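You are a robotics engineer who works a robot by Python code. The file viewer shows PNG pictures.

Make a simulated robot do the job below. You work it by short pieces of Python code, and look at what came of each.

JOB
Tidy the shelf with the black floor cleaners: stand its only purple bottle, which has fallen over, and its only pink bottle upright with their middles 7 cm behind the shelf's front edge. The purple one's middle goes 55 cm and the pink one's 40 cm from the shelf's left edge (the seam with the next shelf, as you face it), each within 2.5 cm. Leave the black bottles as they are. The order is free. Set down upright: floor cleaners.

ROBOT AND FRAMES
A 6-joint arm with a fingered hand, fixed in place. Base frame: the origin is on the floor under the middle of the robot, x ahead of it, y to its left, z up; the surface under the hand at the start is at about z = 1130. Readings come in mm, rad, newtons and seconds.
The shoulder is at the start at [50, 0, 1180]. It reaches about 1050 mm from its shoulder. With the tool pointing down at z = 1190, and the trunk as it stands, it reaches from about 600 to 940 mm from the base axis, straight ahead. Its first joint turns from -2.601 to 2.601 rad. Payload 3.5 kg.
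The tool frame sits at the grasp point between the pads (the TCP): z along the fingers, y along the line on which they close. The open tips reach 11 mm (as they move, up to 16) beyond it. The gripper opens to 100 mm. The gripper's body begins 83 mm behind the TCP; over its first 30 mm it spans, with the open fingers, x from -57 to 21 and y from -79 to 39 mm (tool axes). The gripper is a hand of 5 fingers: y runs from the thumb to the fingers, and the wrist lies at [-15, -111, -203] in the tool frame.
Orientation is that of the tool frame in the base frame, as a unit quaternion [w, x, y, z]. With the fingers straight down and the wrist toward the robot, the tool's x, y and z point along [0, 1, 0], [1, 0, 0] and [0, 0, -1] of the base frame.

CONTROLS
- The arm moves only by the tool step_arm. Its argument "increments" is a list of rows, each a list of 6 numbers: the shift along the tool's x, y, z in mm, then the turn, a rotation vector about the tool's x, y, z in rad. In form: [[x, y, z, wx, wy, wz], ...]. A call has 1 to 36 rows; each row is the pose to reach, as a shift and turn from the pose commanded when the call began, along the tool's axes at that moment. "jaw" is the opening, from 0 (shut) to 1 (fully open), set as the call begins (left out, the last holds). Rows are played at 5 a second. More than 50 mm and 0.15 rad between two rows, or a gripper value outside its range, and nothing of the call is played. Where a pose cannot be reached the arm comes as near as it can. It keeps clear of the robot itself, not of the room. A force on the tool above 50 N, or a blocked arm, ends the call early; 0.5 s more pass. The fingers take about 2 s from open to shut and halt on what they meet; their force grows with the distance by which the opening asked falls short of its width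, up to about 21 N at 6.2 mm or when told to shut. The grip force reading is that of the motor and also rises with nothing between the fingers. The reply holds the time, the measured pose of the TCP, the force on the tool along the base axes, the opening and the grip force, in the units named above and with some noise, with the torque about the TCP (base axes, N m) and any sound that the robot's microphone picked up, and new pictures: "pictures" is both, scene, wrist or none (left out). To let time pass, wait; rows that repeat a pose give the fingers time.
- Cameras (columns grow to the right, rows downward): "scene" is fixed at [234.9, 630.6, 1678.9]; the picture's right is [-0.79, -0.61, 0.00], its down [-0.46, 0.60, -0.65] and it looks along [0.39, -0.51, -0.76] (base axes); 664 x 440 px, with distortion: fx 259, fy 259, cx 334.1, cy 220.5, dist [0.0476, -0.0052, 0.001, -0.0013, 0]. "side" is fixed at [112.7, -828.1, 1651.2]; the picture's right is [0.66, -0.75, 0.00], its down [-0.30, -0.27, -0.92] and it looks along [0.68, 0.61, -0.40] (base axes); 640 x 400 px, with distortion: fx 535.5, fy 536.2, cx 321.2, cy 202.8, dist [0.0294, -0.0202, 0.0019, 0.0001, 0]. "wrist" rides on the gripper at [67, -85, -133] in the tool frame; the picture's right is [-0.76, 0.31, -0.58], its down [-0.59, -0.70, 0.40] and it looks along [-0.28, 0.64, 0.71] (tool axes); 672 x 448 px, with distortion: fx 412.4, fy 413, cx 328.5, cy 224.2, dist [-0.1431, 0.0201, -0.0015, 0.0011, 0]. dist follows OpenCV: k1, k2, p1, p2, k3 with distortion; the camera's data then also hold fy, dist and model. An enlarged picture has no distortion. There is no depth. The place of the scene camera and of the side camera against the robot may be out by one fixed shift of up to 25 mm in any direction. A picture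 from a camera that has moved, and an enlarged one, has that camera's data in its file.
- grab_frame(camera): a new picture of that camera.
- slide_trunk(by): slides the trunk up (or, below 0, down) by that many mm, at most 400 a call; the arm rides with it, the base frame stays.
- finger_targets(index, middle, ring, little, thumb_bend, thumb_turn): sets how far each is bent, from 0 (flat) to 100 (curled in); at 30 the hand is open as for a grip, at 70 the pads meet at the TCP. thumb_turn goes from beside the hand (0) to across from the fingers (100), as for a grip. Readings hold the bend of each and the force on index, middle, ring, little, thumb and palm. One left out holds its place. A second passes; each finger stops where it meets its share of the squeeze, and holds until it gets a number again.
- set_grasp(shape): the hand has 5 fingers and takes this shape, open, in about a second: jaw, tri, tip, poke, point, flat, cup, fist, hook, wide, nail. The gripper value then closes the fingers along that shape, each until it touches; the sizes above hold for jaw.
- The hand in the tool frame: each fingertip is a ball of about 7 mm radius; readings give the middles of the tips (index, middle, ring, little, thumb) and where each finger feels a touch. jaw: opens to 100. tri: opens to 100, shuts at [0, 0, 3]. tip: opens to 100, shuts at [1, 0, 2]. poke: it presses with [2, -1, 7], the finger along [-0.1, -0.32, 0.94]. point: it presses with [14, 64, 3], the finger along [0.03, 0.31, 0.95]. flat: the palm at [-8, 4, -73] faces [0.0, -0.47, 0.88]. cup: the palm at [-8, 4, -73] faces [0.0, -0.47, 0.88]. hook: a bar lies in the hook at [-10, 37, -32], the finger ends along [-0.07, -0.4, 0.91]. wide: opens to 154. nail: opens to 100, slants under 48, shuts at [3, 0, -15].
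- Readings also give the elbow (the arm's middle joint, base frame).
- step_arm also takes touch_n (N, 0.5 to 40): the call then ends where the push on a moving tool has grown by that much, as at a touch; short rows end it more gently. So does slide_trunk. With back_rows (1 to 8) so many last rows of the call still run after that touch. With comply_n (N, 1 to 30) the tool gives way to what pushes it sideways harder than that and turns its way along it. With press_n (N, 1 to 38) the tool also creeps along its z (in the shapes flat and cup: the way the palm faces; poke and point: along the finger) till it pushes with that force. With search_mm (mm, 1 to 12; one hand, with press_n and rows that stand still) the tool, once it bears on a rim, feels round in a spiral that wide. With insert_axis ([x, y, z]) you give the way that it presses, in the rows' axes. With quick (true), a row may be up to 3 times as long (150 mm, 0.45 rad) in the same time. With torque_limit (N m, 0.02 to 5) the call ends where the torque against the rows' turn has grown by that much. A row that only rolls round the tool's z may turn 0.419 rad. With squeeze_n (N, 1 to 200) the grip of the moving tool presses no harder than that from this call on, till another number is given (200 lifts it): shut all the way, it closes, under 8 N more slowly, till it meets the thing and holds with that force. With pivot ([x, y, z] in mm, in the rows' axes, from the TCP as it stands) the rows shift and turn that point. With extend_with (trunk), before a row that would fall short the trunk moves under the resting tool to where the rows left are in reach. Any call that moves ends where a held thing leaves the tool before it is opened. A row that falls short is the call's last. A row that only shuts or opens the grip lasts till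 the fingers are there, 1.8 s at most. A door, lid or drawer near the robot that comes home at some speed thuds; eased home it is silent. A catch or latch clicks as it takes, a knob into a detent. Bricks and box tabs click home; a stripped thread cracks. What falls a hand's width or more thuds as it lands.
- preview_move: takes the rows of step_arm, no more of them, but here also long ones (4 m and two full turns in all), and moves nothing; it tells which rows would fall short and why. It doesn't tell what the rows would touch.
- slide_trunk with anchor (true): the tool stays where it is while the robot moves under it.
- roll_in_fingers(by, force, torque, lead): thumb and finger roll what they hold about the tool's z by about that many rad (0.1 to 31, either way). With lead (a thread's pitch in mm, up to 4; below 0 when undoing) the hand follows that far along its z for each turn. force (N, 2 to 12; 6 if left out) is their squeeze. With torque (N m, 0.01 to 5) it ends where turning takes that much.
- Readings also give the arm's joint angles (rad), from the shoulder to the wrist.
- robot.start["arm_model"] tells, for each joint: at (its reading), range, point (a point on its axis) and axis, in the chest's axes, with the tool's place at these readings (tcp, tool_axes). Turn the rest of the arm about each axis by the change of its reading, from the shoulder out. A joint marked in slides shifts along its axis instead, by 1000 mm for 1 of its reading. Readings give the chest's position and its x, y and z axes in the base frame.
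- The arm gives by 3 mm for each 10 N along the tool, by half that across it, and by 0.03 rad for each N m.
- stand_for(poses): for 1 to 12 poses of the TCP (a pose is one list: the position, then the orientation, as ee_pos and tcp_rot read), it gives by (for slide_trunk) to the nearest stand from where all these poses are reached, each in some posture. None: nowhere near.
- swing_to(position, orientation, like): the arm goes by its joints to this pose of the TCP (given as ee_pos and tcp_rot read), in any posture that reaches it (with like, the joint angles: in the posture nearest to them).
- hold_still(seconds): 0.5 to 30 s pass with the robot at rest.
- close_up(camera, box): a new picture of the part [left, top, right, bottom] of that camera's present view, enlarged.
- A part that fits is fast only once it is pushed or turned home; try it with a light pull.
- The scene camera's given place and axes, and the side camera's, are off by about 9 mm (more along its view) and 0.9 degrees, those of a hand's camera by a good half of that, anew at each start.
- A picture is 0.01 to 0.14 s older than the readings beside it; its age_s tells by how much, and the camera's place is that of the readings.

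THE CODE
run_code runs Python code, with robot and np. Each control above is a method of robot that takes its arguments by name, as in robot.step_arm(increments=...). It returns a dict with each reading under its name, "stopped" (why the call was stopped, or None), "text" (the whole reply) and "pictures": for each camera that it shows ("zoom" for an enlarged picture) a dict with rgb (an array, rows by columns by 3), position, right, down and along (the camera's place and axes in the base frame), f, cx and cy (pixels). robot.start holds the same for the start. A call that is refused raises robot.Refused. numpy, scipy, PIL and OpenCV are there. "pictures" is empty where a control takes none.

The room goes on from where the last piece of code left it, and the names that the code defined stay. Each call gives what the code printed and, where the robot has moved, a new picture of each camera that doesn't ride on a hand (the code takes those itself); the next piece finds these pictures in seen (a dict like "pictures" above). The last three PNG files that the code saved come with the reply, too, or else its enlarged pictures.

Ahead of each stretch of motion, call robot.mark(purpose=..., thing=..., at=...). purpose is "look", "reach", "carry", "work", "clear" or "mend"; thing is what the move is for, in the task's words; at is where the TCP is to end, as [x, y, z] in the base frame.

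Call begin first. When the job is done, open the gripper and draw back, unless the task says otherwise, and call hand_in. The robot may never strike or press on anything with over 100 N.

Request:
begin()

```text
The code runs in /workdir/runs/start0.
clock: 0.0
ee_pos: [710.4, -234.8, 1239.9]
tcp_rot: [0.0, 0.707, 0.707, 0.0]
contact_force: [0.7, 0.0, 0.6]
torque: [0.01, 0.05, 0.0]
finger_gap: 99.7
finger_force: 0.1
shape: jaw
bend: [30.0, 30.0, 30.0, 30.0, 30.0, 98.0]
finger forces: [0.0, 0.0, 0.1, 0.0, 0.0, 0.0]
fingertips: [[6.2, 55.1, 0.1], [-10.3, 57.2, 3.9], [-28.0, 56.9, 0.7], [-43.2, 53.6, -20.2], [0.2, -57.9, 2.9]]
joint angles: [0.428, 1.981, 0.0, 0.178, 0.257, -1.386, -0.398]
elbow: [512.8, -214.9, 1404.3]
trunk travel left (down, up): [-675.0, 35.0]
chest position: [-0.8, -1.0, 1179.5]
chest axes: [[1.0, 0.0, 0.0006], [0.0, 1.0, -0.0001], [-0.0006, 0.0001, 1.0]]
at 0 s; pictures: scene, side
```

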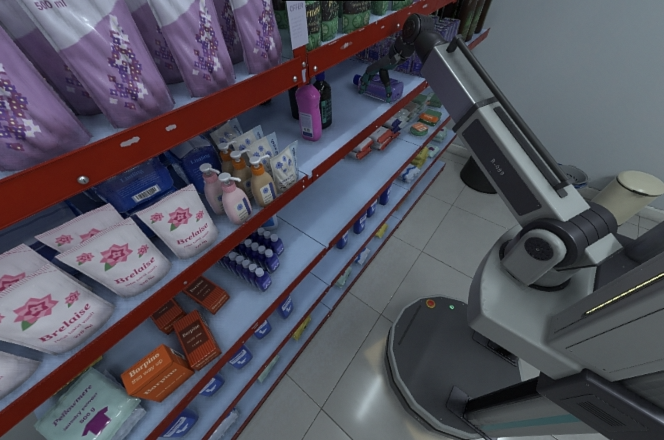

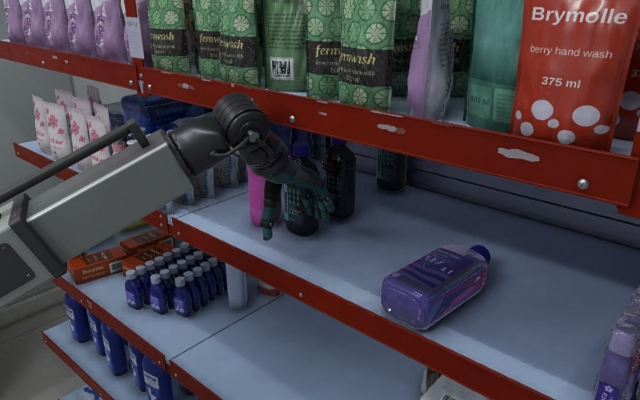

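```python
import json
from PIL import Image
s=robot.start
print({k:v for k,v in s.items() if k not in('pictures','text')})
for k,p in s['pictures'].items():
    print(k,{a:b for a,b in p.items() if a!='rgb'})
r=robot.grab_frame(camera='wrist')
p=r['pictures']['wrist']; print({a:b for a,b in p.items() if a!='rgb'})
Image.fromarray(p['rgb']).save('w0.png')
r=robot.close_up(camera='scene',box=[270,20,470,153]); z1=r['pictures']['zoom']; print({a:b for a,b in z1.items() if a!='rgb'},z1['rgb'].shape)
Image.fromarray(z1['rgb']).save('z1.png')
r=robot.close_up(camera='side',box=[150,100,520,340]); z2=r['pictures']['zoom']; print({a:b for a,b in z2.items() if a!='rgb'},z2['rgb'].shape)
Image.fromarray(z2['rgb']).save('z2.png')
```

```text
{'stopped': None, 'clock': 0.0, 'ee_pos': [710.4, -234.8, 1239.9], 'tcp_rot': [0.0, 0.707, 0.707, 0.0], 'contact_force': [0.7, 0.0, 0.6], 'torque': [0.01, 0.05, 0.0], 'finger_gap': 99.7, 'finger_force': 0.1, 'shape': 'jaw', 'bend': [30.0, 30.0, 30.0, 30.0, 30.0, 98.0], 'finger forces': [0.0, 0.0, 0.1, 0.0, 0.0, 0.0], 'fingertips': [[6.2, 55.1, 0.1], [-10.3, 57.2, 3.9], [-28.0, 56.9, 0.7], [-43.2, 53.6, -20.2], [0.2, -57.9, 2.9]], 'joint angles': [0.428, 1.981, 0.0, 0.178, 0.257, -1.386, -0.398], 'elbow': [512.8, -214.9, 1404.3], 'trunk travel left (down, up)': [-675.0, 35.0], 'chest position': [-0.8, -1.0, 1179.5], 'chest axes': [[1.0, 0.0, 0.0006], [0.0, 1.0, -0.0001], [-0.0006, 0.0001, 1.0]], 'arm_model': {'at': [0.42778, 1.98095, 0.0, 0.1789, 0.25674, -1.38614, -0.39741], 'range': [[-2.56563, 2.56563], [0.66323, 2.40855], [0.0, 0.0], [0.0, 0.33161], [-2.86234, 2.86234], [-2.00713, 2.00713], [-3.00197, 3.00197]], 'point': [[50.6, -0.1, -129.7], [50.7, -0.1, 0.3], [351.2, -137.1, 143.6], [517.1, -212.8, 222.8], [517.1, -212.8, 222.8], [600.6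, -250.8, 262.7], [639.7, -250.8, 210.7]], 'axis': [[-0.0006, 0.0001, -1.0], [-0.4149, -0.9099, 0.0002], [0.0, 0.0, 0.0], [0.8346, -0.3805, 0.3983], [0.8346, -0.3805, 0.3983], [-0.3093, -0.922, -0.2328], [0.6013, 0.0001, -0.799]], 'slides': [False, False, False, True, False, False, False], 'tcp': [711.7, -235.8, 59.7], 'tool_axes': [[0.0, 1.0, 0.0001], [1.0, 0.0, -0.0006], [-0.0006, 0.0001, -1.0]]}}
scene {'position': array([ 234.9,  630.6, 1678.9]), 'right': array([-0.7931, -0.6091,  0.    ]), 'down': array([-0.4637,  0.6038, -0.6484]), 'along': array([ 0.3949, -0.5143, -0.7613]), 'f': 259.0, 'cx': 334.1, 'cy': 220.5, 'fy': 259.0, 'dist': array([ 0.0476, -0.0052,  0.001 , -0.0013,  0.    ]), 'model': 'radial', 'age_s': 0.076}
wrist {'position': array([ 624.1, -169.3, 1373.2]), 'right': array([ 0.3052, -0.7579,  0.5765]), 'down': array([-0.7029, -0.5877, -0.4006]), 'along': array([ 0.6424, -0.283 , -0.7122]), 'f': 412.4, 'cx': 328.5, 'cy': 224.2, 'fy': 413.0, 'dist': array([-0.1431,  0.0201, -0.0015,  0.0011,  0.    ]), 'model': 'radial', 'age_s': 0.041}
side {'position': array([ 112.7, -828.1, 1651.2]), 'right': array([ 0.6648, -0.747 ,  0.    ]), 'down': array([-0.2982, -0.2654, -0.9169]), 'along': array([ 0.6849,  0.6096, -0.3992]), 'f': 535.5, 'cx': 321.2, 'cy': 202.8, 'fy': 536.2, 'dist': array([ 0.0294, -0.0202,  0.0019,  0.0001,  0.    ]), 'model': 'radial', 'age_s': 0.07}
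{'position': array([ 624.1, -169.3, 1373.2]), 'right': array([ 0.3052, -0.7579,  0.5765]), 'down': array([-0.7029, -0.5877, -0.4006]), 'along': array([ 0.6424, -0.283 , -0.7122]), 'f': 412.4, 'cx': 328.5, 'cy': 224.2, 'fy': 413.0, 'dist': array([-0.1431,  0.0201, -0.0015,  0.0011,  0.    ]), 'model': 'radial', 'age_s': 0.041}
{'position': array([ 234.9,  630.6, 1678.9]), 'right': array([-0.7931, -0.6091,  0.    ]), 'down': array([-0.4637,  0.6038, -0.6484]), 'along': array([ 0.3949, -0.5143, -0.7613]), 'f': 868.9, 'cx': 213.6, 'cy': 660.5, 'age_s': 0.076} (441, 664, 3)
{'position': array([ 112.7, -828.1, 1651.2]), 'right': array([ 0.6648, -0.747 ,  0.    ]), 'down': array([-0.2982, -0.2654, -0.9169]), 'along': array([ 0.6849,  0.6096, -0.3992]), 'f': 888.2, 'cx': 297.3, 'cy': 170.1, 'age_s': 0.07} (397, 640, 3)
at 0 s; pictures: w0.png, z1.png, z2.png
```

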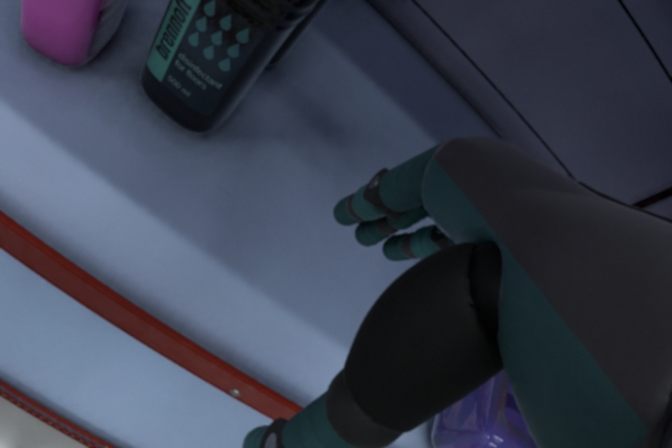

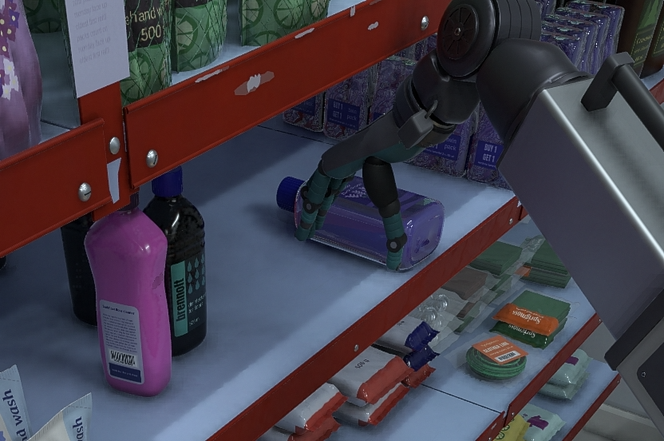

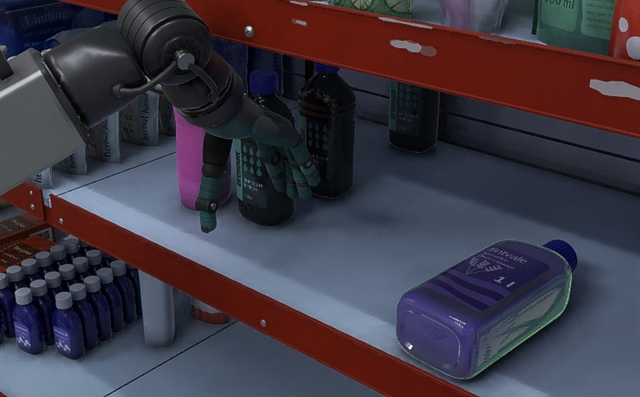

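```python
import cv2
from scipy.spatial.transform import Rotation as Rot
def ray(p,u,v):
    if 'dist' in p and p.get('dist') is not None:
        K=np.array([[p['f'],0,p['cx']],[0,p.get('fy',p['f']),p['cy']],[0,0,1.]])
        x,y=cv2.undistortPointsIter(np.array([[[u,v]]],float),K,np.array(p['dist'],float),None,None,(3,100,1e-9))[0,0]
    else:
        x=(u-p['cx'])/p['f']; y=(v-p['cy'])/p.get('fy',p['f'])
    d=x*np.array(p['right'])+y*np.array(p['down'])+np.array(p['along'])
    return np.array(p['position'],float),d/np.linalg.norm(d)
def onz(p,u,v,z):
    o,d=ray(p,u,v); return o+d*(z-o[2])/d[2]
def onx(p,u,v,x):
    o,d=ray(p,u,v); return o+d*(x-o[0])/d[0]
def tri(*obs):
    A=np.zeros((3,3));b=np.zeros(3);R=[]
    for p,u,v in obs:
        o,d=ray(p,u,v);M=np.eye(3)-np.outer(d,d);A+=M;b+=M@o;R.append((o,M))
    X=np.linalg.solve(A,b)
    return X,[round(float(np.linalg.norm(M@(X-o))),1) for o,M in R]
def proj(p,X):
    X=np.atleast_2d(np.array(X,float))-p['position']
    c=np.stack([X@p['right'],X@p['down'],X@p['along']],1)
    K=np.array([[p['f'],0,p['cx']],[0,p.get('fy',p['f']),p['cy']],[0,0,1.]])
    return cv2.projectPoints(c,np.zeros(3),np.zeros(3),K,np.array(p.get('dist',np.zeros(5)),float))[0][:,0]
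def zoom(cam,box,name,scale=1.5,gain=1.4):
    z=robot.close_up(camera=cam,box=box)['pictures']['zoom']
    save(z,name,scale,gain); return z
def save(z,name,scale=1.5,gain=1.4,grid=True):
    im=(255*np.clip(z['rgb']/255.*gain,0,1)**0.85).astype(np.uint8)
    im=cv2.resize(im,None,fx=scale,fy=scale,interpolation=cv2.INTER_CUBIC)
    if grid:
        h,w=z['rgb'].shape[:2]
        for u in range(0,w,50):
            for v in range(0,h,50):
                c=(int((u+.5)*scale),int((v+.5)*scale)); cv2.drawMarker(im,c,(255,255,0),cv2.MARKER_CROSS,5,1)
            cv2.putText(im,str(u),(int(u*scale),12),0,0.4,(255,255,0),1)
        for v in range(50,h,50): cv2.putText(im,str(v),(4,int(v*scale)),0,0.4,(255,255,0),1)
    Image.fromarray(im).save(name)
np.set_printoptions(precision=1,suppress=True)
A=zoom('scene',[265,100,375,200],'a.png',2)
B=zoom('side',[130,160,290,260],'b.png',2)
C=zoom('side',[360,225,520,345],'c.png',2)
print(A['rgb'].shape,B['rgb'].shape,C['rgb'].shape)
```

```text
(441, 664, 3) (397, 640, 3) (397, 640, 3)
at 0 s; pictures: a.png, b.png, c.png
```

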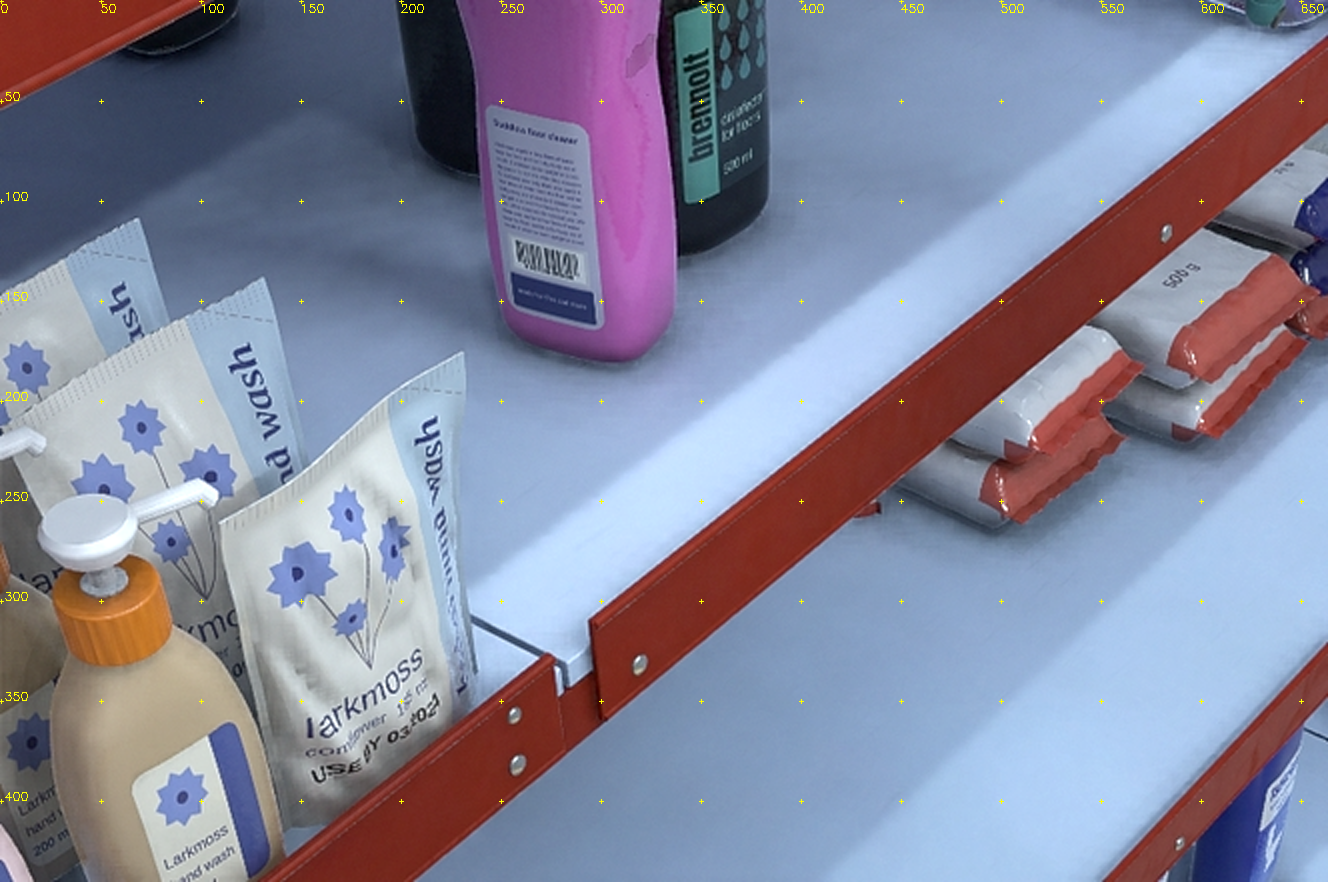

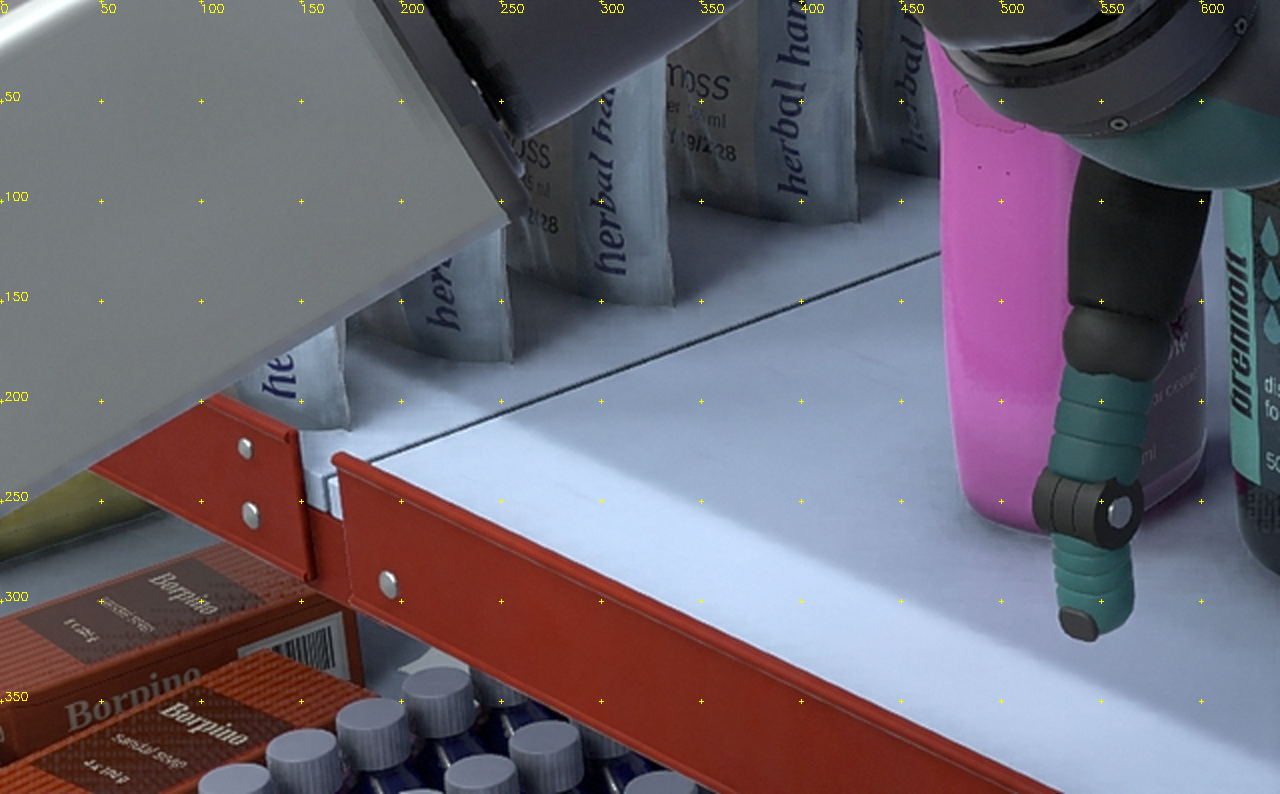

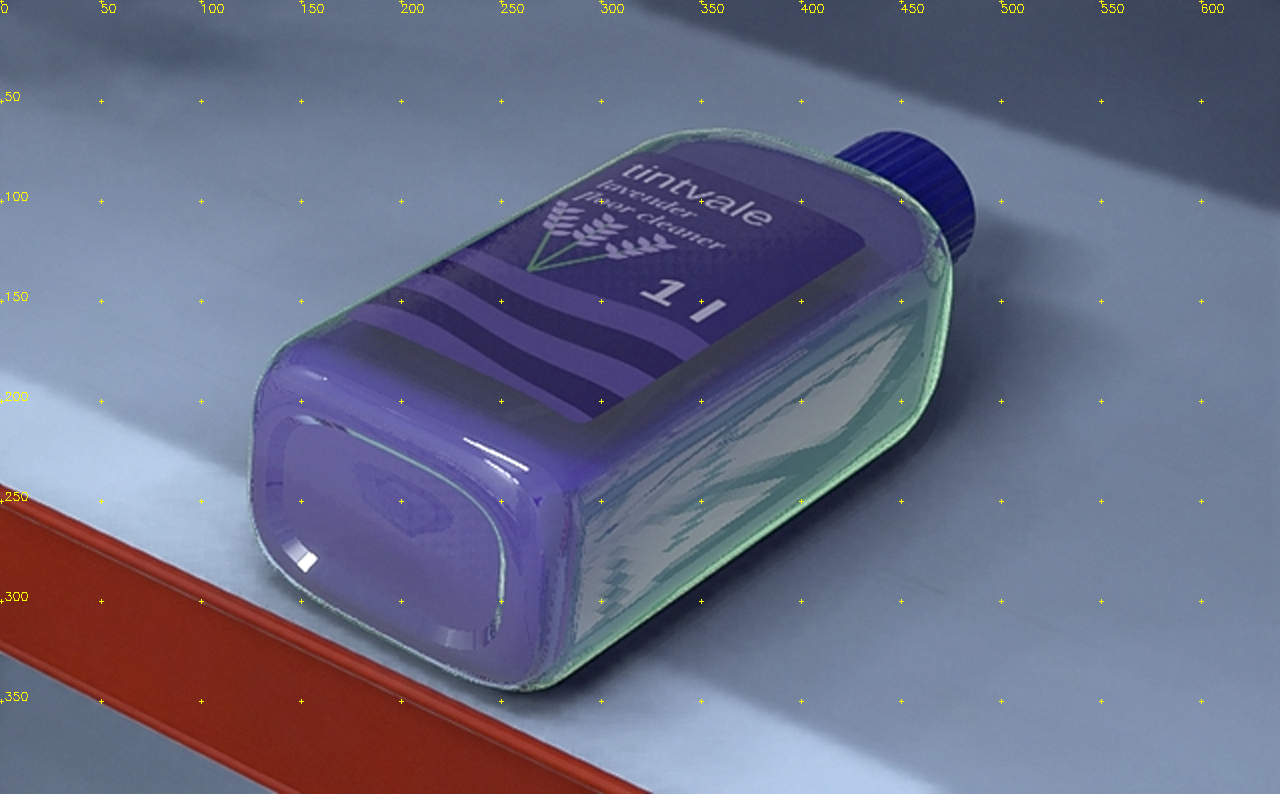

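```python
D=zoom('scene',[335,45,425,105],'a.png',2)
E=zoom('side',[230,130,370,250],'b.png',2)
F=zoom('scene',[265,45,385,150],'c.png',2)
# first triangulations
print('rivet1',tri((A,319.5,332),(B,194,292)))
print('rivet L up',tri((A,257,357.5),(B,123,224)))
print('rivet L lo',tri((A,258.5,382),(B,125,257)))
print('lip corner',tri((A,296,310),(B,168,227)))
print('seam corner',tri((A,281,333),(B,164,239)))
print('rivet mid',tri((A,583,116.5),(z2,263,323)))
```

```text
rivet1 (array([ 698.9,  121.2, 1109.4]), [1.7, 1.7])
rivet L up (array([ 699.6,  188.8, 1130.3]), [1.8, 1.8])
rivet L lo (array([ 699.1,  190.8, 1108.5]), [1.9, 1.9])
lip corner (array([ 700.9,  142.7, 1142.7]), [1.3, 1.3])
seam corner (array([ 705.3,  156.5, 1128.8]), [1.9, 1.9])
rivet mid (array([ 696.7, -258.2, 1115.3]), [0.6, 0.6])
at 0 s; pictures: a.png, b.png, c.png
```

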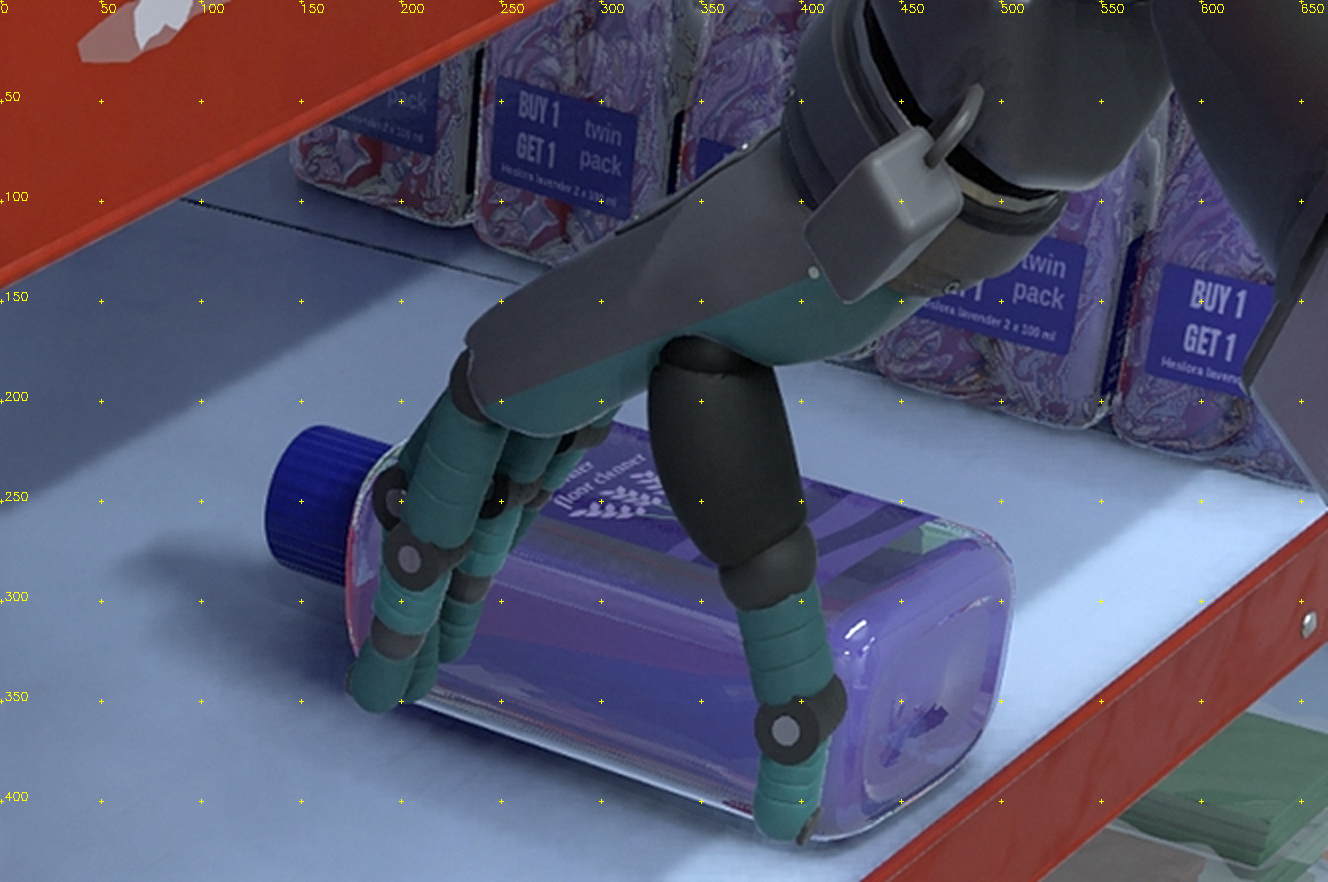

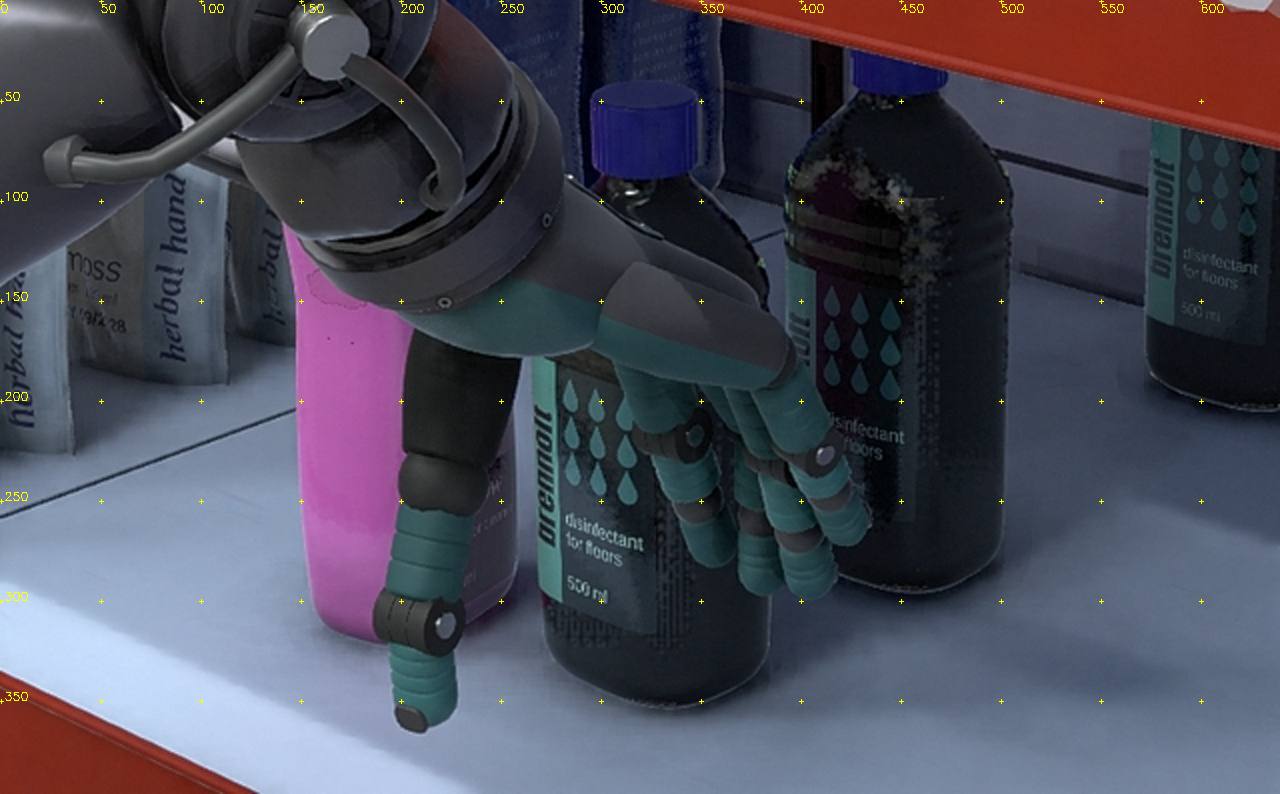

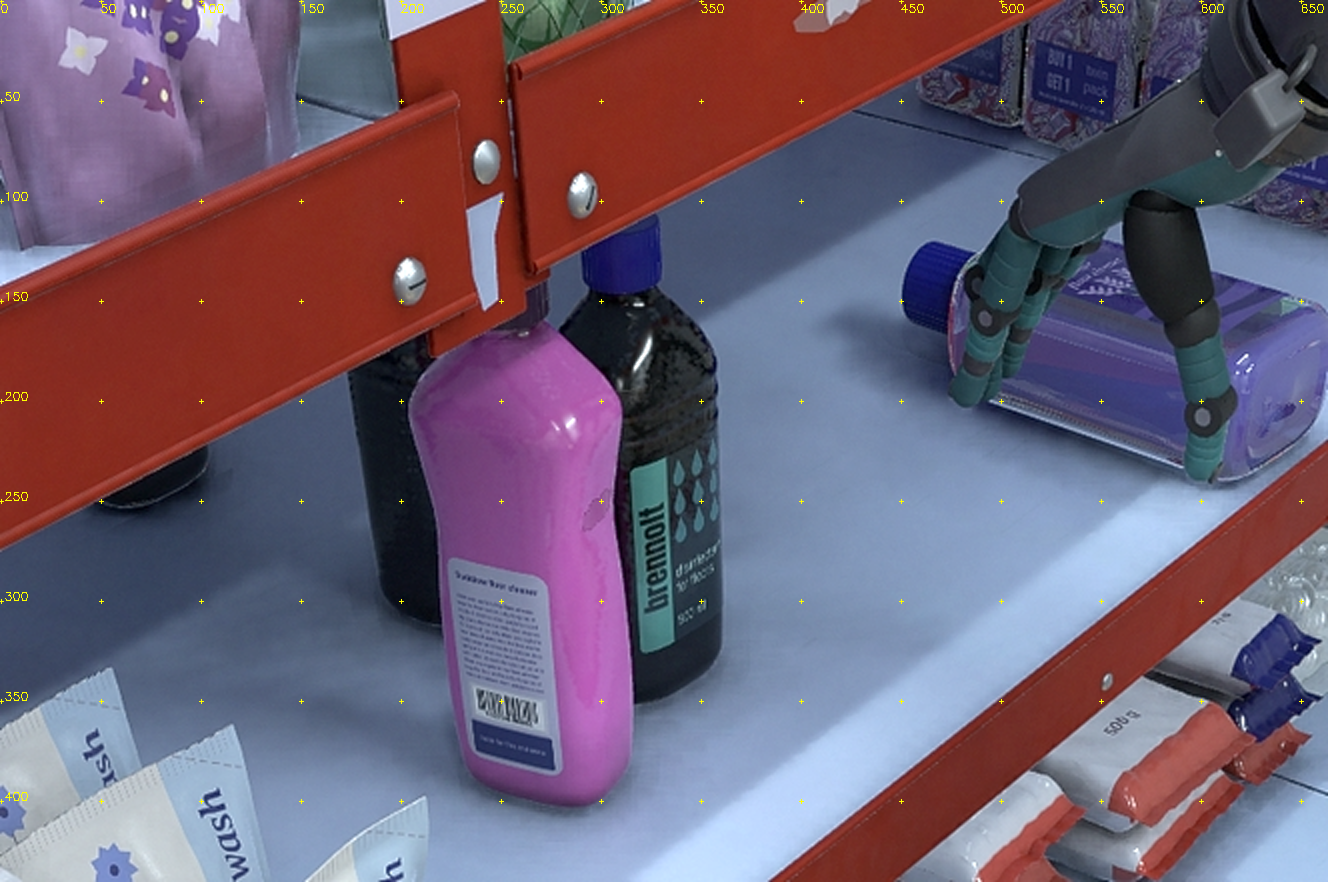

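```python
def Rq(q): return Rot.from_quat([q[1],q[2],q[3],q[0]]).as_matrix()
def tips(r): return np.array(r['ee_pos'])+np.array(r['fingertips'])@Rq(r['tcp_rot']).T
T=tips(s); print(T)
print(proj(D,T)); print(proj(E,T)); print(proj(s['pictures']['wrist'],T))
print('thumb',tri((D,393,404),(E,212,348)))
print('index',tri((D,188,341),(E,421,260)))
G=zoom('side',[100,40,240,130],'a.png',2)
H=zoom('side',[400,100,640,400],'b.png',2)
I=zoom('scene',[340,0,520,120],'c.png',2)
```

```text
[[ 765.5 -228.6 1239.8]
 [ 767.6 -245.1 1236. ]
 [ 767.3 -262.8 1239.2]
 [ 764.  -278.  1260.1]
 [ 652.5 -234.6 1237. ]]
[[194.2 348. ]
 [208.  343.1]
 [227.8 325. ]
 [253.1 274.7]
 [393.2 412.2]]
[[364.9 283.4]
 [389.8 296.9]
 [413.9 301.1]
 [431.7 275.6]
 [222.9 362. ]]
[[351.3 201.6]
 [371.7 221.5]
 [400.2 239.5]
 [449.8 246.2]
 [268.7 439.1]]
thumb (array([ 650.5, -228.9, 1243.7]), [0.1, 0.1])
index (array([ 785.6, -246.2, 1242.2]), [10.3, 10.3])
at 0 s; pictures: a.png, b.png, c.png
```

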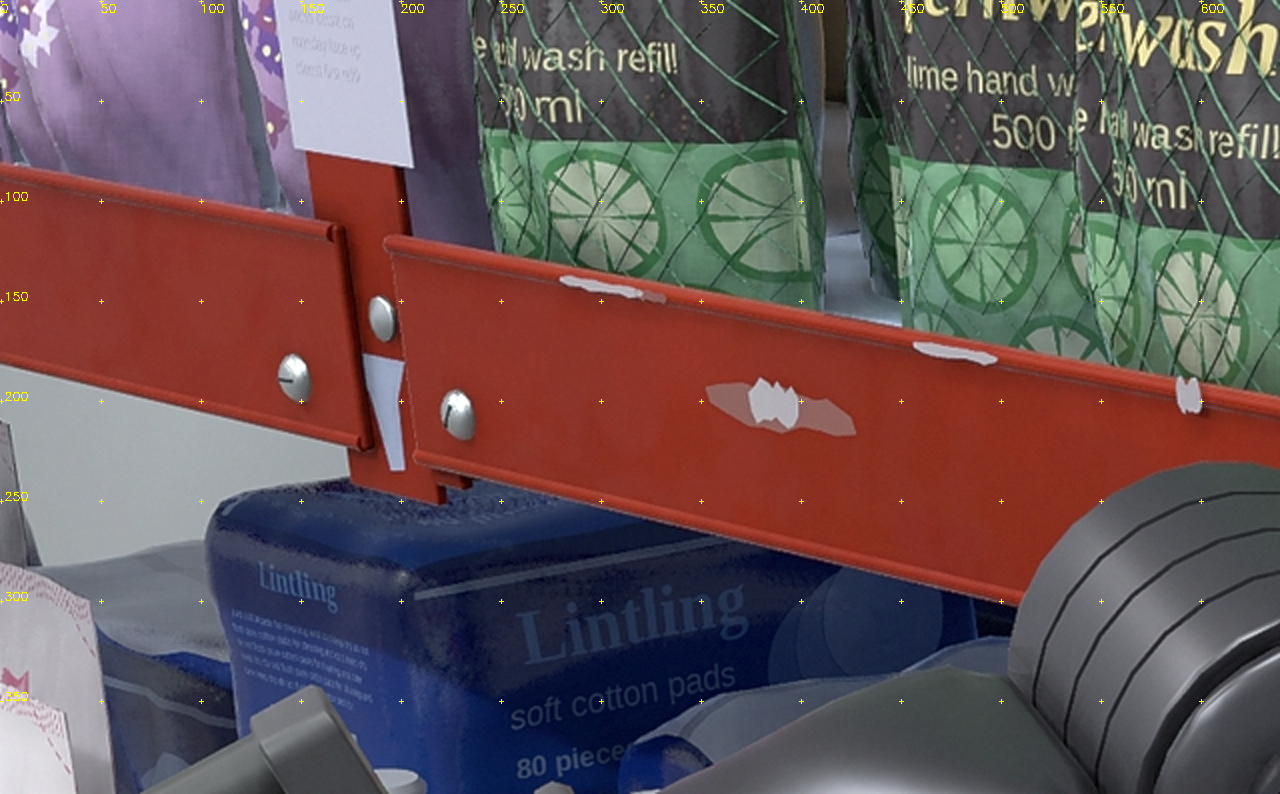

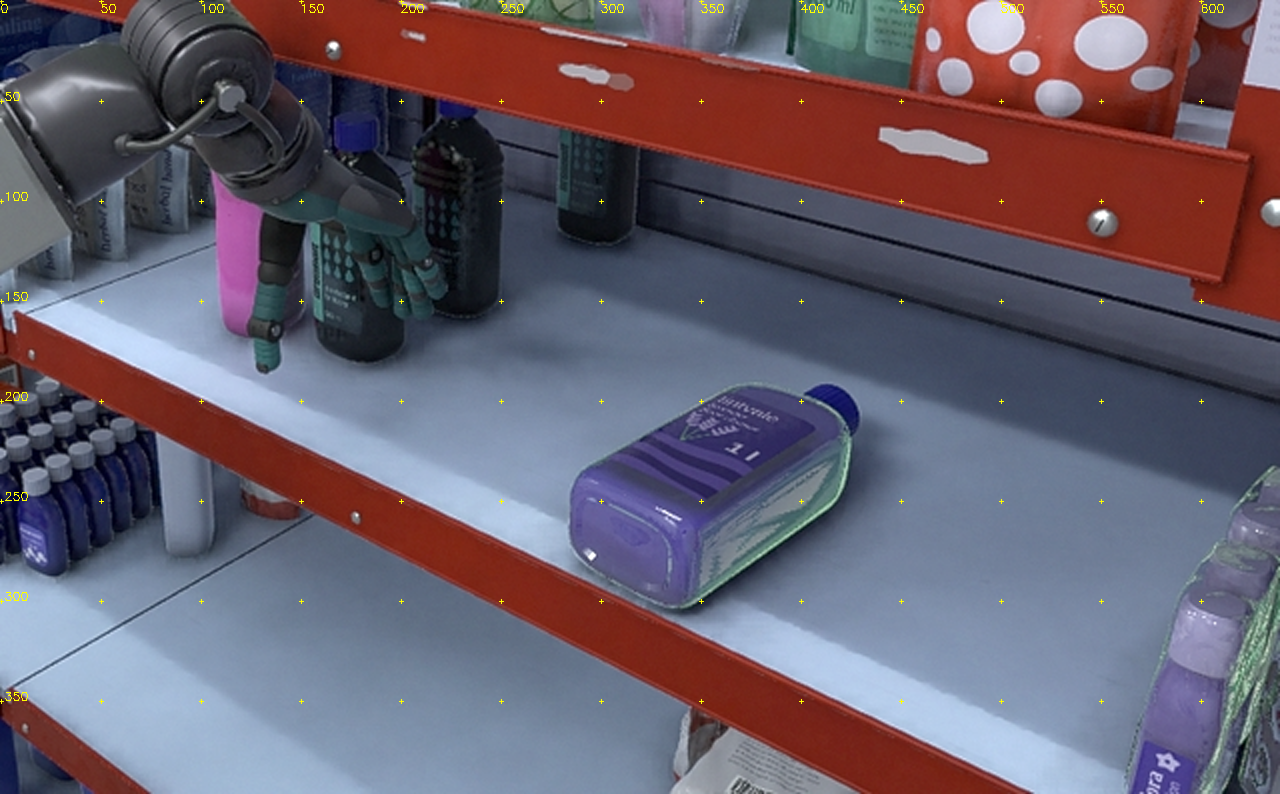

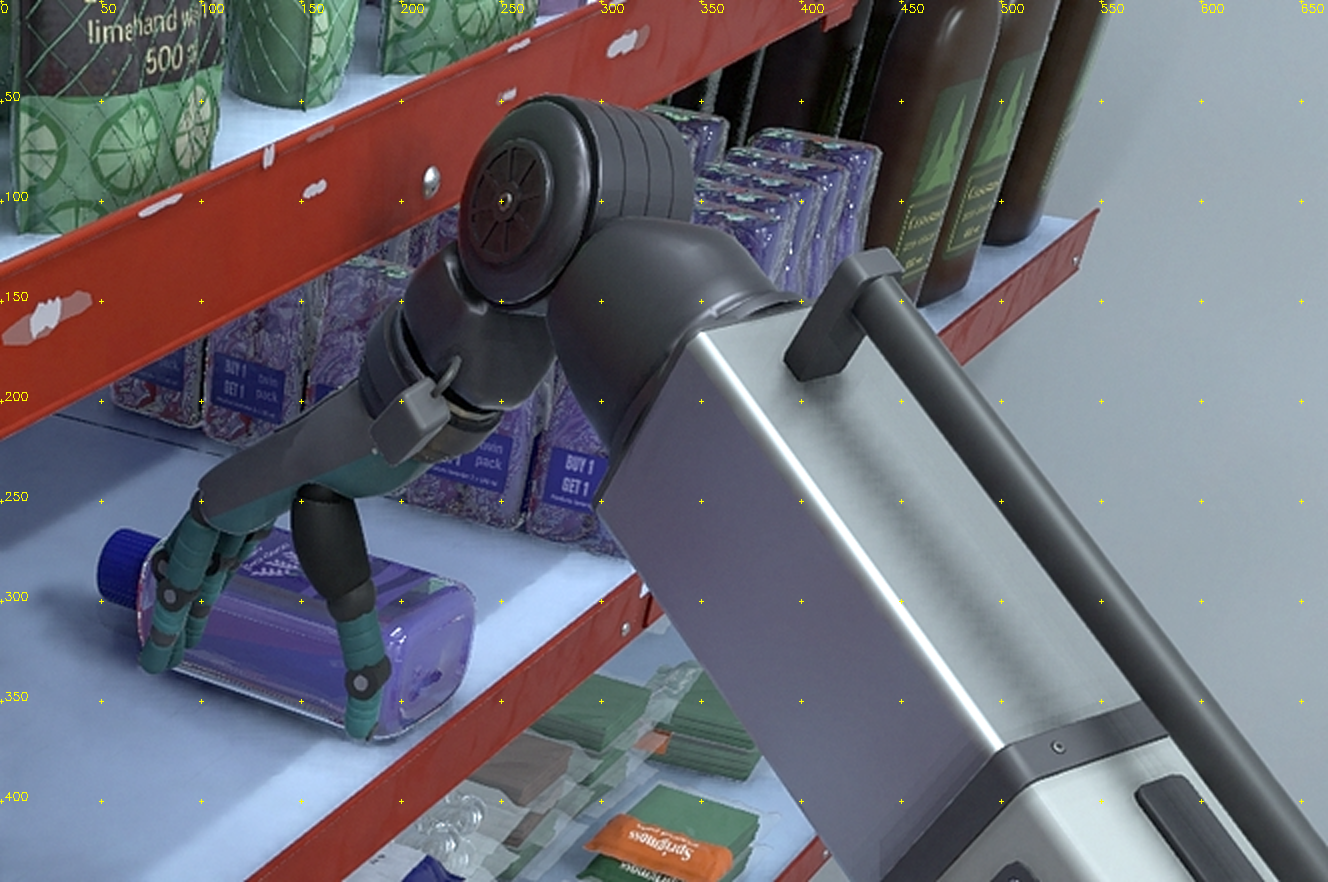

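```python
from scipy.optimize import least_squares
W0=s['pictures']['wrist']
def corr(p,c):
    q=dict(p); R=Rot.from_rotvec(c[3:]).as_matrix()
    q['position']=np.array(p['position'])+c[:3]
    for k in('right','down','along'): q[k]=R@np.array(p[k])
    return q
def corrw(p,c,Rt):
    return corr(p,np.r_[Rt@c[:3],Rt@c[3:]])
R0=Rq(s['tcp_rot'])
# (camera, picture, u, v)
known=[(T[4],'sc',D,393,404),(T[0],'sc',D,188,341),
 (T[0],'si',E,354,271),(T[1],'si',E,380,285),(T[2],'si',E,404,287),(T[3],'si',E,421,260),(T[4],'si',E,212,350),
 (T[0],'w',W0,348,211),(T[1],'w',W0,369,232),(T[2],'w',W0,396,248)]
pts={'r1':[('sc',A,319.5,332),('si',B,194,292)],
 'r2':[('sc',A,583,116.5),('si',H,178,259),('w',W0,235,393)],
 'r3':[('sc',D,654,311),('sc',I,312.5,314)],
 'rLu':[('sc',A,257,357.5),('si',B,123,224)],'rLl':[('sc',A,258.5,382),('si',B,125,257)],
 'u1':[('sc',F,291,97),('si',G,228.5,207)],'u2':[('sc',I,215,91),('si',H,167,25)],'u3':[('si',H,551,111)],
 'uL':[('sc',F,204.5,140),('si',G,146.5,188)],'up':[('sc',F,243,81),('si',G,191,158.5)],
 'lipc':[('sc',A,296,310),('si',B,168,227)],'seam':[('sc',A,281,333),('si',B,164,239)],
 'ulipb':[('sc',F,265,136),('si',G,207,231)],'ulipt':[('sc',F,256,32),('si',G,193,118)],
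 }
names=list(pts)
init={}
for n in names:
    o=pts[n]
    init[n]=tri(*[(p,u,v) for _,p,u,v in o])[0] if len({a[0] for a in o})>1 else onx(o[0][1],o[0][2],o[0][3],700)
def res(x):
    cs={'sc':x[0:6],'si':x[6:12],'w':x[12:18]}; P={n:x[18+3*i:21+3*i] for i,n in enumerate(names)}
    def cp(k,p): return corrw(p,cs[k],R0) if k=='w' else corr(p,cs[k])
    def e(k,p,u,v,X,sg):
        q=cp(k,p); d=np.linalg.norm(X-q['position']); return (proj(q,X)[0]-[u,v])*d/q['f']/sg
    r=[]
    for X,k,p,u,v in known: r+=list(e(k,p,u,v,X,1.5))
    for n in names:
        for k,p,u,v in pts[n]: r+=list(e(k,p,u,v,P[n],0.7 if n[0] in'r' or len(n)==2 else 1.5))
    for k,(a,b) in {'sc':(12,.012),'si':(12,.012),'w':(4,.008)}.items(): r+=list(cs[k][:3]/a)+list(cs[k][3:]/b)
    for g in (['r1','r2','r3'],['u1','u2','u3']):
        r+=[(P[g[0]][2]-P[g[1]][2])/.3,(P[g[2]][2]-P[g[1]][2])/.3]
        r+=list((P[g[0]]+P[g[2]]-2*P[g[1]])[:2]/.5)
    r+=[((P['r1']-P['r3'])[0]-(P['u1']-P['u3'])[0])/1.]
    return np.array(r)
x0=np.r_[np.zeros(18),np.concatenate([init[n] for n in names])]
sol=least_squares(res,x0,x_scale=np.r_[np.tile([1,1,1,.001,.001,.001],3),np.ones(3*len(names))])
x=sol.x;print(sol.cost)
CS={'sc':x[0:6],'si':x[6:12],'w':x[12:18]}
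for k in CS: print(k,CS[k][:3],np.degrees(CS[k][3:]))
for i,n in enumerate(names): print(n,x[18+3*i:21+3*i])
print(sol.fun)
```

```text
223.3310616994778
sc [-15.3 -16.5   7.8] [ 2.6 -3.1 -0.7]
si [ 41.   15.1 -15.6] [ 1.8  2.5 -0.6]
w [ 2.   2.  -3.7] [-0.1  0.1 -0. ]
r1 [ 714.   122.8 1113.7]
r2 [ 697.3 -258.3 1114. ]
r3 [ 679.5 -641.2 1115.2]
rLu [ 714.7  185.1 1135.4]
rLl [ 714.3  188.8 1114. ]
u1 [ 690.3   91.6 1437. ]
u2 [ 672.3 -296.  1436. ]
u3 [ 654.5 -684.2 1435.8]
uL [ 694.1  161.2 1439.8]
up [ 696.   122.5 1456.3]
lipc [ 714.6  138.1 1146.7]
seam [ 719.4  152.9 1133.2]
ulipb [ 692.4  114.9 1425.9]
ulipt [ 693.4  109.4 1476.1]
[-0.8 -2.6  0.1  2.2  0.  -0.5  0.2 -0.9  0.5 -0.5  0.4 -0.7 -1.7  3.3
  0.2  0.  -0.1 -0.5  0.4  0.  -5.1  1.1 -0.7 -2.4  8.6 -8.5  0.6  1.8
 -0.2  0.  -1.6  3.7 -1.9  3.4 -0.4 -0.5 -0.3  0.5 -0.1 -0.1 -0.1  0.1
  0.1  4.4 -0.1  2.7 -0.1 -5.6  1.2  1.8 -1.  -1.8  0.2  0.5  0.2 -0.7
  0.5  1.2  0.4 -1.5 -0.1 -0.1 -0.1  0.2 -0.2 -0.2 -0.1  0.2  0.1  0.1
  0.1 -0.2  0.5  1.2  0.4 -1.6 -1.3 -1.4  0.6  3.7 -4.5 -1.   3.4  1.3
 -1.3  2.5  3.6 -0.9  0.5  0.5 -0.9 -0.3  0.2 -0.1 -0.9  4.  -2.2 -3.6
  3.6 -0.7  0.5 -1.1 -1.3]
at 0 s; pictures: none, as the robot has not moved
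```

```python
for n in names:
    o=pts[n]
    print(n, tri(*[(p,u,v) for _,p,u,v in o]) if len({a[0] for a in o})>1 else [onx(a[1],a[2],a[3],697) for a in o])
print(tri((A,583,116.5),(H,178,259)),tri((A,583,116.5),(W0,235,393)),tri((H,178,259),(W0,235,393)))
for p in (A,B,D,E,F,G,H,I): print(p['f'],p['cx'],p['cy'])
```

```text
r1 (array([ 698.9,  121.2, 1109.4]), [1.7, 1.7])
r2 (array([ 695.4, -258.8, 1115.4]), [1.2, 1.6, 2.1])
r3 [array([ 697. , -694.3, 1120.8]), array([ 697. , -695. , 1120.4])]
rLu (array([ 699.6,  188.8, 1130.3]), [1.8, 1.8])
rLl (array([ 699.1,  190.8, 1108.5]), [1.9, 1.9])
u1 (array([ 677.8,  125.4, 1440.1]), [0.9, 0.9])
u2 (array([ 676.4, -268.8, 1445.3]), [1.2, 1.2])
u3 [array([ 697. , -681. , 1440.9])]
uL (array([ 678.1,  195. , 1439.3]), [0.7, 0.7])
up (array([ 681.7,  158.7, 1456.6]), [0.7, 0.7])
lipc (array([ 700.9,  142.7, 1142.7]), [1.3, 1.3])
seam (array([ 705.3,  156.5, 1128.8]), [1.9, 1.9])
ulipb (array([ 678.7,  147.6, 1426.2]), [1.1, 1.1])
ulipt (array([ 679.5,  148.2, 1476.6]), [1.3, 1.3])
(array([ 696.9, -258.5, 1115.2]), [0.7, 0.7]) (array([ 694.8, -258.6, 1114.8]), [1.5, 1.5]) (array([ 694.4, -259.5, 1116.6]), [1.6, 1.6])
1151.6 394.0 531.2
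2129.2 760.7 169.9
1934.2 -7.0 1290.1
1773.4 390.0 240.8
1115.8 370.4 742.3
2365.5 985.5 717.3
712.1 205.2 136.4
979.5 -22.4 809.7
at 0 s; pictures: none, as the robot has not moved
```

```python
def res(x):
    cs={'sc':x[0:6],'si':x[6:12],'w':x[12:18]}; P={n:x[18+3*i:21+3*i] for i,n in enumerate(names)}
    def cp(k,p): return corrw(p,cs[k],R0) if k=='w' else corr(p,cs[k])
    def e(k,p,u,v,X,sg):
        q=cp(k,p); d=np.linalg.norm(X-q['position']); return (proj(q,X)[0]-[u,v])*d/q['f']/sg
    r=[]
    for X,k,p,u,v in known: r+=list(e(k,p,u,v,X,1.5))
    for n in names:
        for k,p,u,v in pts[n]: r+=list(e(k,p,u,v,P[n],0.7 if n[0] in'r' or len(n)==2 else 1.5))
    for k,(a,b) in {'sc':(12,.012),'si':(12,.012),'w':(4,.008)}.items(): r+=list(cs[k][:3]/a)+list(cs[k][3:]/b)
    sl=[]
    for g in (['r1','r2','r3'],['u1','u2','u3']):
        a,b,c=[P[k] for k in g]
        r+=[(a[2]-b[2])/.5,(c[2]-b[2])/.5]
        s1=(a[0]-b[0])/(a[1]-b[1]); s2=(c[0]-b[0])/(c[1]-b[1]); r+=[(s1-s2)*400/.5]; sl.append(s1)
    r+=[(sl[0]-sl[1])*400/1.]
    return np.array(r)
sol=least_squares(res,x0,x_scale=np.r_[np.tile([1,1,1,.001,.001,.001],3),np.ones(3*len(names))])
x=sol.x;print(sol.cost)
CS={'sc':x[0:6],'si':x[6:12],'w':x[12:18]}
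for k in CS: print(k,CS[k][:3],np.degrees(CS[k][3:]))
for i,n in enumerate(names): print(n,x[18+3*i:21+3*i])
print(sol.fun)
```

```text
5.550568407175659
sc [ 6.7 -9.  -0.6] [ 0.7 -0.4 -0.5]
si [  2.3 -11.5  -8.9] [ 0.7  0.4 -0.1]
w [ 1.8  2.2 -3.5] [-0.  -0.2 -0.2]
r1 [ 701.4  118.3 1108.5]
r2 [ 698.7 -262.  1108.5]
r3 [ 695.7 -698.5 1108.5]
rLu [ 702.3  185.5 1130.4]
rLl [ 701.8  187.8 1108.7]
u1 [ 680.3  117.6 1438.5]
u2 [ 677.4 -278.3 1438.6]
u3 [ 674.4 -696.6 1438.6]
uL [ 680.8  187.3 1438.6]
up [ 684.3  150.6 1455.4]
lipc [ 703.5  139.3 1142.1]
seam [ 707.9  153.2 1128.4]
ulipb [ 681.3  140.1 1425. ]
ulipt [ 682.2  139.7 1475.3]
[-0.1 -0.2  0.9  0.2  0.4 -0.  -0.  -0.4 -0.1  0.2 -0.   0.5  0.3 -0.2
 -0.1 -0.2 -0.3 -0.7  0.1 -0.1  0.1  0.1 -0.  -0.  -0.5 -0.  -0.  -0.1
  0.2  0.3  0.2  0.2 -0.1 -0.1 -0.1 -0.1 -0.1  0.1 -0.  -0.  -0.   0.
  0.1  0.1 -0.  -0.3 -0.1 -0.1  0.   0.2 -0.   0.1 -0.  -0.  -0.   0.
 -0.1 -0.2 -0.1  0.3  0.1  0.1  0.1 -0.1 -0.1 -0.2 -0.1  0.2  0.1  0.2
  0.1 -0.3  0.1  0.2  0.1 -0.3  0.6 -0.8 -0.   1.  -0.6 -0.7  0.2 -1.
 -0.7  1.1  0.6 -0.1  0.4  0.6 -0.9 -0.  -0.5 -0.4  0.   0.1  0.1 -0.1
  0.1  0.  -0.1]
at 0 s; pictures: none, as the robot has not moved
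```

```python
def cs_(p): return corr(p,CS['sc'])
def ci_(p): return corr(p,CS['si'])
def cw_(p,r): return corrw(p,CS['w'],Rq(r['tcp_rot']))
a_,d_,f_,i_=map(cs_,(A,D,F,I)); b_,c_,e_,h_=map(ci_,(B,C,E,H)); w_=cw_(W0,s)
# purple
print('label stem',tri((d_,338,253),(c_,265,134)))
print('base centre',tri((d_,461,354),(c_,190,268)))
print('cap',tri((d_,160,252),(c_,450,100)))
for uv in [(293,211),(432,121),(325,76),(172,159)]: print('label',onz(c_,*uv,1194))
print('seam',[onz(b_,*uv,1129) for uv in[(185,230),(300,188),(468,127)]],onz(a_,238,309,1129))
print('right seam',[onz(d_,*uv,1129) for uv in[(92,100),(255,140),(640,242)]])
print('pink base scene',[onz(a_,*uv,1131) for uv in[(252,162),(275,175),(305,181),(325,174),(337,155)]])
print('pink base side',[onz(e_,*uv,1131) for uv in[(156,305),(175,318),(235,310),(258,290)]])
print('pink base wrist',[onz(w_,*uv,1131) for uv in[(25,40),(45,57),(70,66),(90,60),(120,20)]])
print('black base',[onz(w_,*uv,1131) for uv in[(143,85),(170,115),(200,132),(220,125)]],[onz(e_,*uv,1131) for uv in[(273,325),(300,348),(335,354),(370,342),(385,320)]])
print('black cap',tri((f_,310,125),(e_,321,66)))
print('black2 base',[onz(e_,*uv,1131) for uv in[(420,288),(455,295),(485,288),(502,268)]])
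J=zoom('wrist',[0,0,336,224],'a.png',2,2.0)
K_=zoom('scene',[285,65,335,148],'b.png',2)
```

```text
label stem (array([ 801.7, -448.6, 1198.4]), [4.0, 4.0])
base centre (array([ 720.8, -458.5, 1161.2]), [0.2, 0.2])
cap (array([ 946.2, -477.5, 1161.6]), [1.2, 1.2])
label [ 748.6 -494.8 1194. ]
label [ 866.5 -504.4 1194. ]
label [ 874.2 -439.  1194. ]
label [ 751.2 -425.8 1194. ]
seam [array([ 722.4,  153.4, 1129. ]), array([ 802.4,  151.1, 1129. ]), array([ 932. ,  146.9, 1129. ])] [ 750.9  151.9 1129. ]
right seam [array([1187.1, -746.7, 1129. ]), array([1041.5, -749.7, 1129. ]), array([ 732.4, -744.4, 1129. ])]
pink base scene [array([ 871.4,    0. , 1131. ]), array([ 842.5,    3.4, 1131. ]), array([ 816.2,   -4.6, 1131. ]), array([ 809.2,  -22.5, 1131. ]), array([ 819.2,  -50.9, 1131. ])]
pink base side [array([ 814. ,    1.9, 1131. ]), array([ 808.7,  -23. , 1131. ]), array([ 842.9,  -44.7, 1131. ]), array([ 875.2,  -33.8, 1131. ])]
pink base wrist [array([ 809.1,   -8.1, 1131. ]), array([ 808.3,  -26.7, 1131. ]), array([ 815.5,  -42.3, 1131. ]), array([ 830.9,  -47. , 1131. ]), array([ 882.2,  -33.1, 1131. ])]
black base [array([ 843.4,  -85.5, 1131. ]), array([ 836.6, -115.1, 1131. ]), array([ 841.7, -139.6, 1131. ]), array([ 860.4, -147.3, 1131. ])] [array([ 843.1,  -80.5, 1131. ]), array([ 830.5, -117.6, 1131. ]), array([ 838.8, -140.5, 1131. ]), array([ 865.7, -146.2, 1131. ]), array([ 896., -132., 1131.])]
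black cap (array([ 862.6, -113.2, 1311.3]), [0.7, 0.7])
black2 base [array([ 948.9, -116.9, 1131. ]), array([ 955.6, -142.6, 1131. ]), array([ 977.4, -151.1, 1131. ]), array([1011.1, -139.3, 1131. ])]
at 0 s; pictures: a.png, b.png
```

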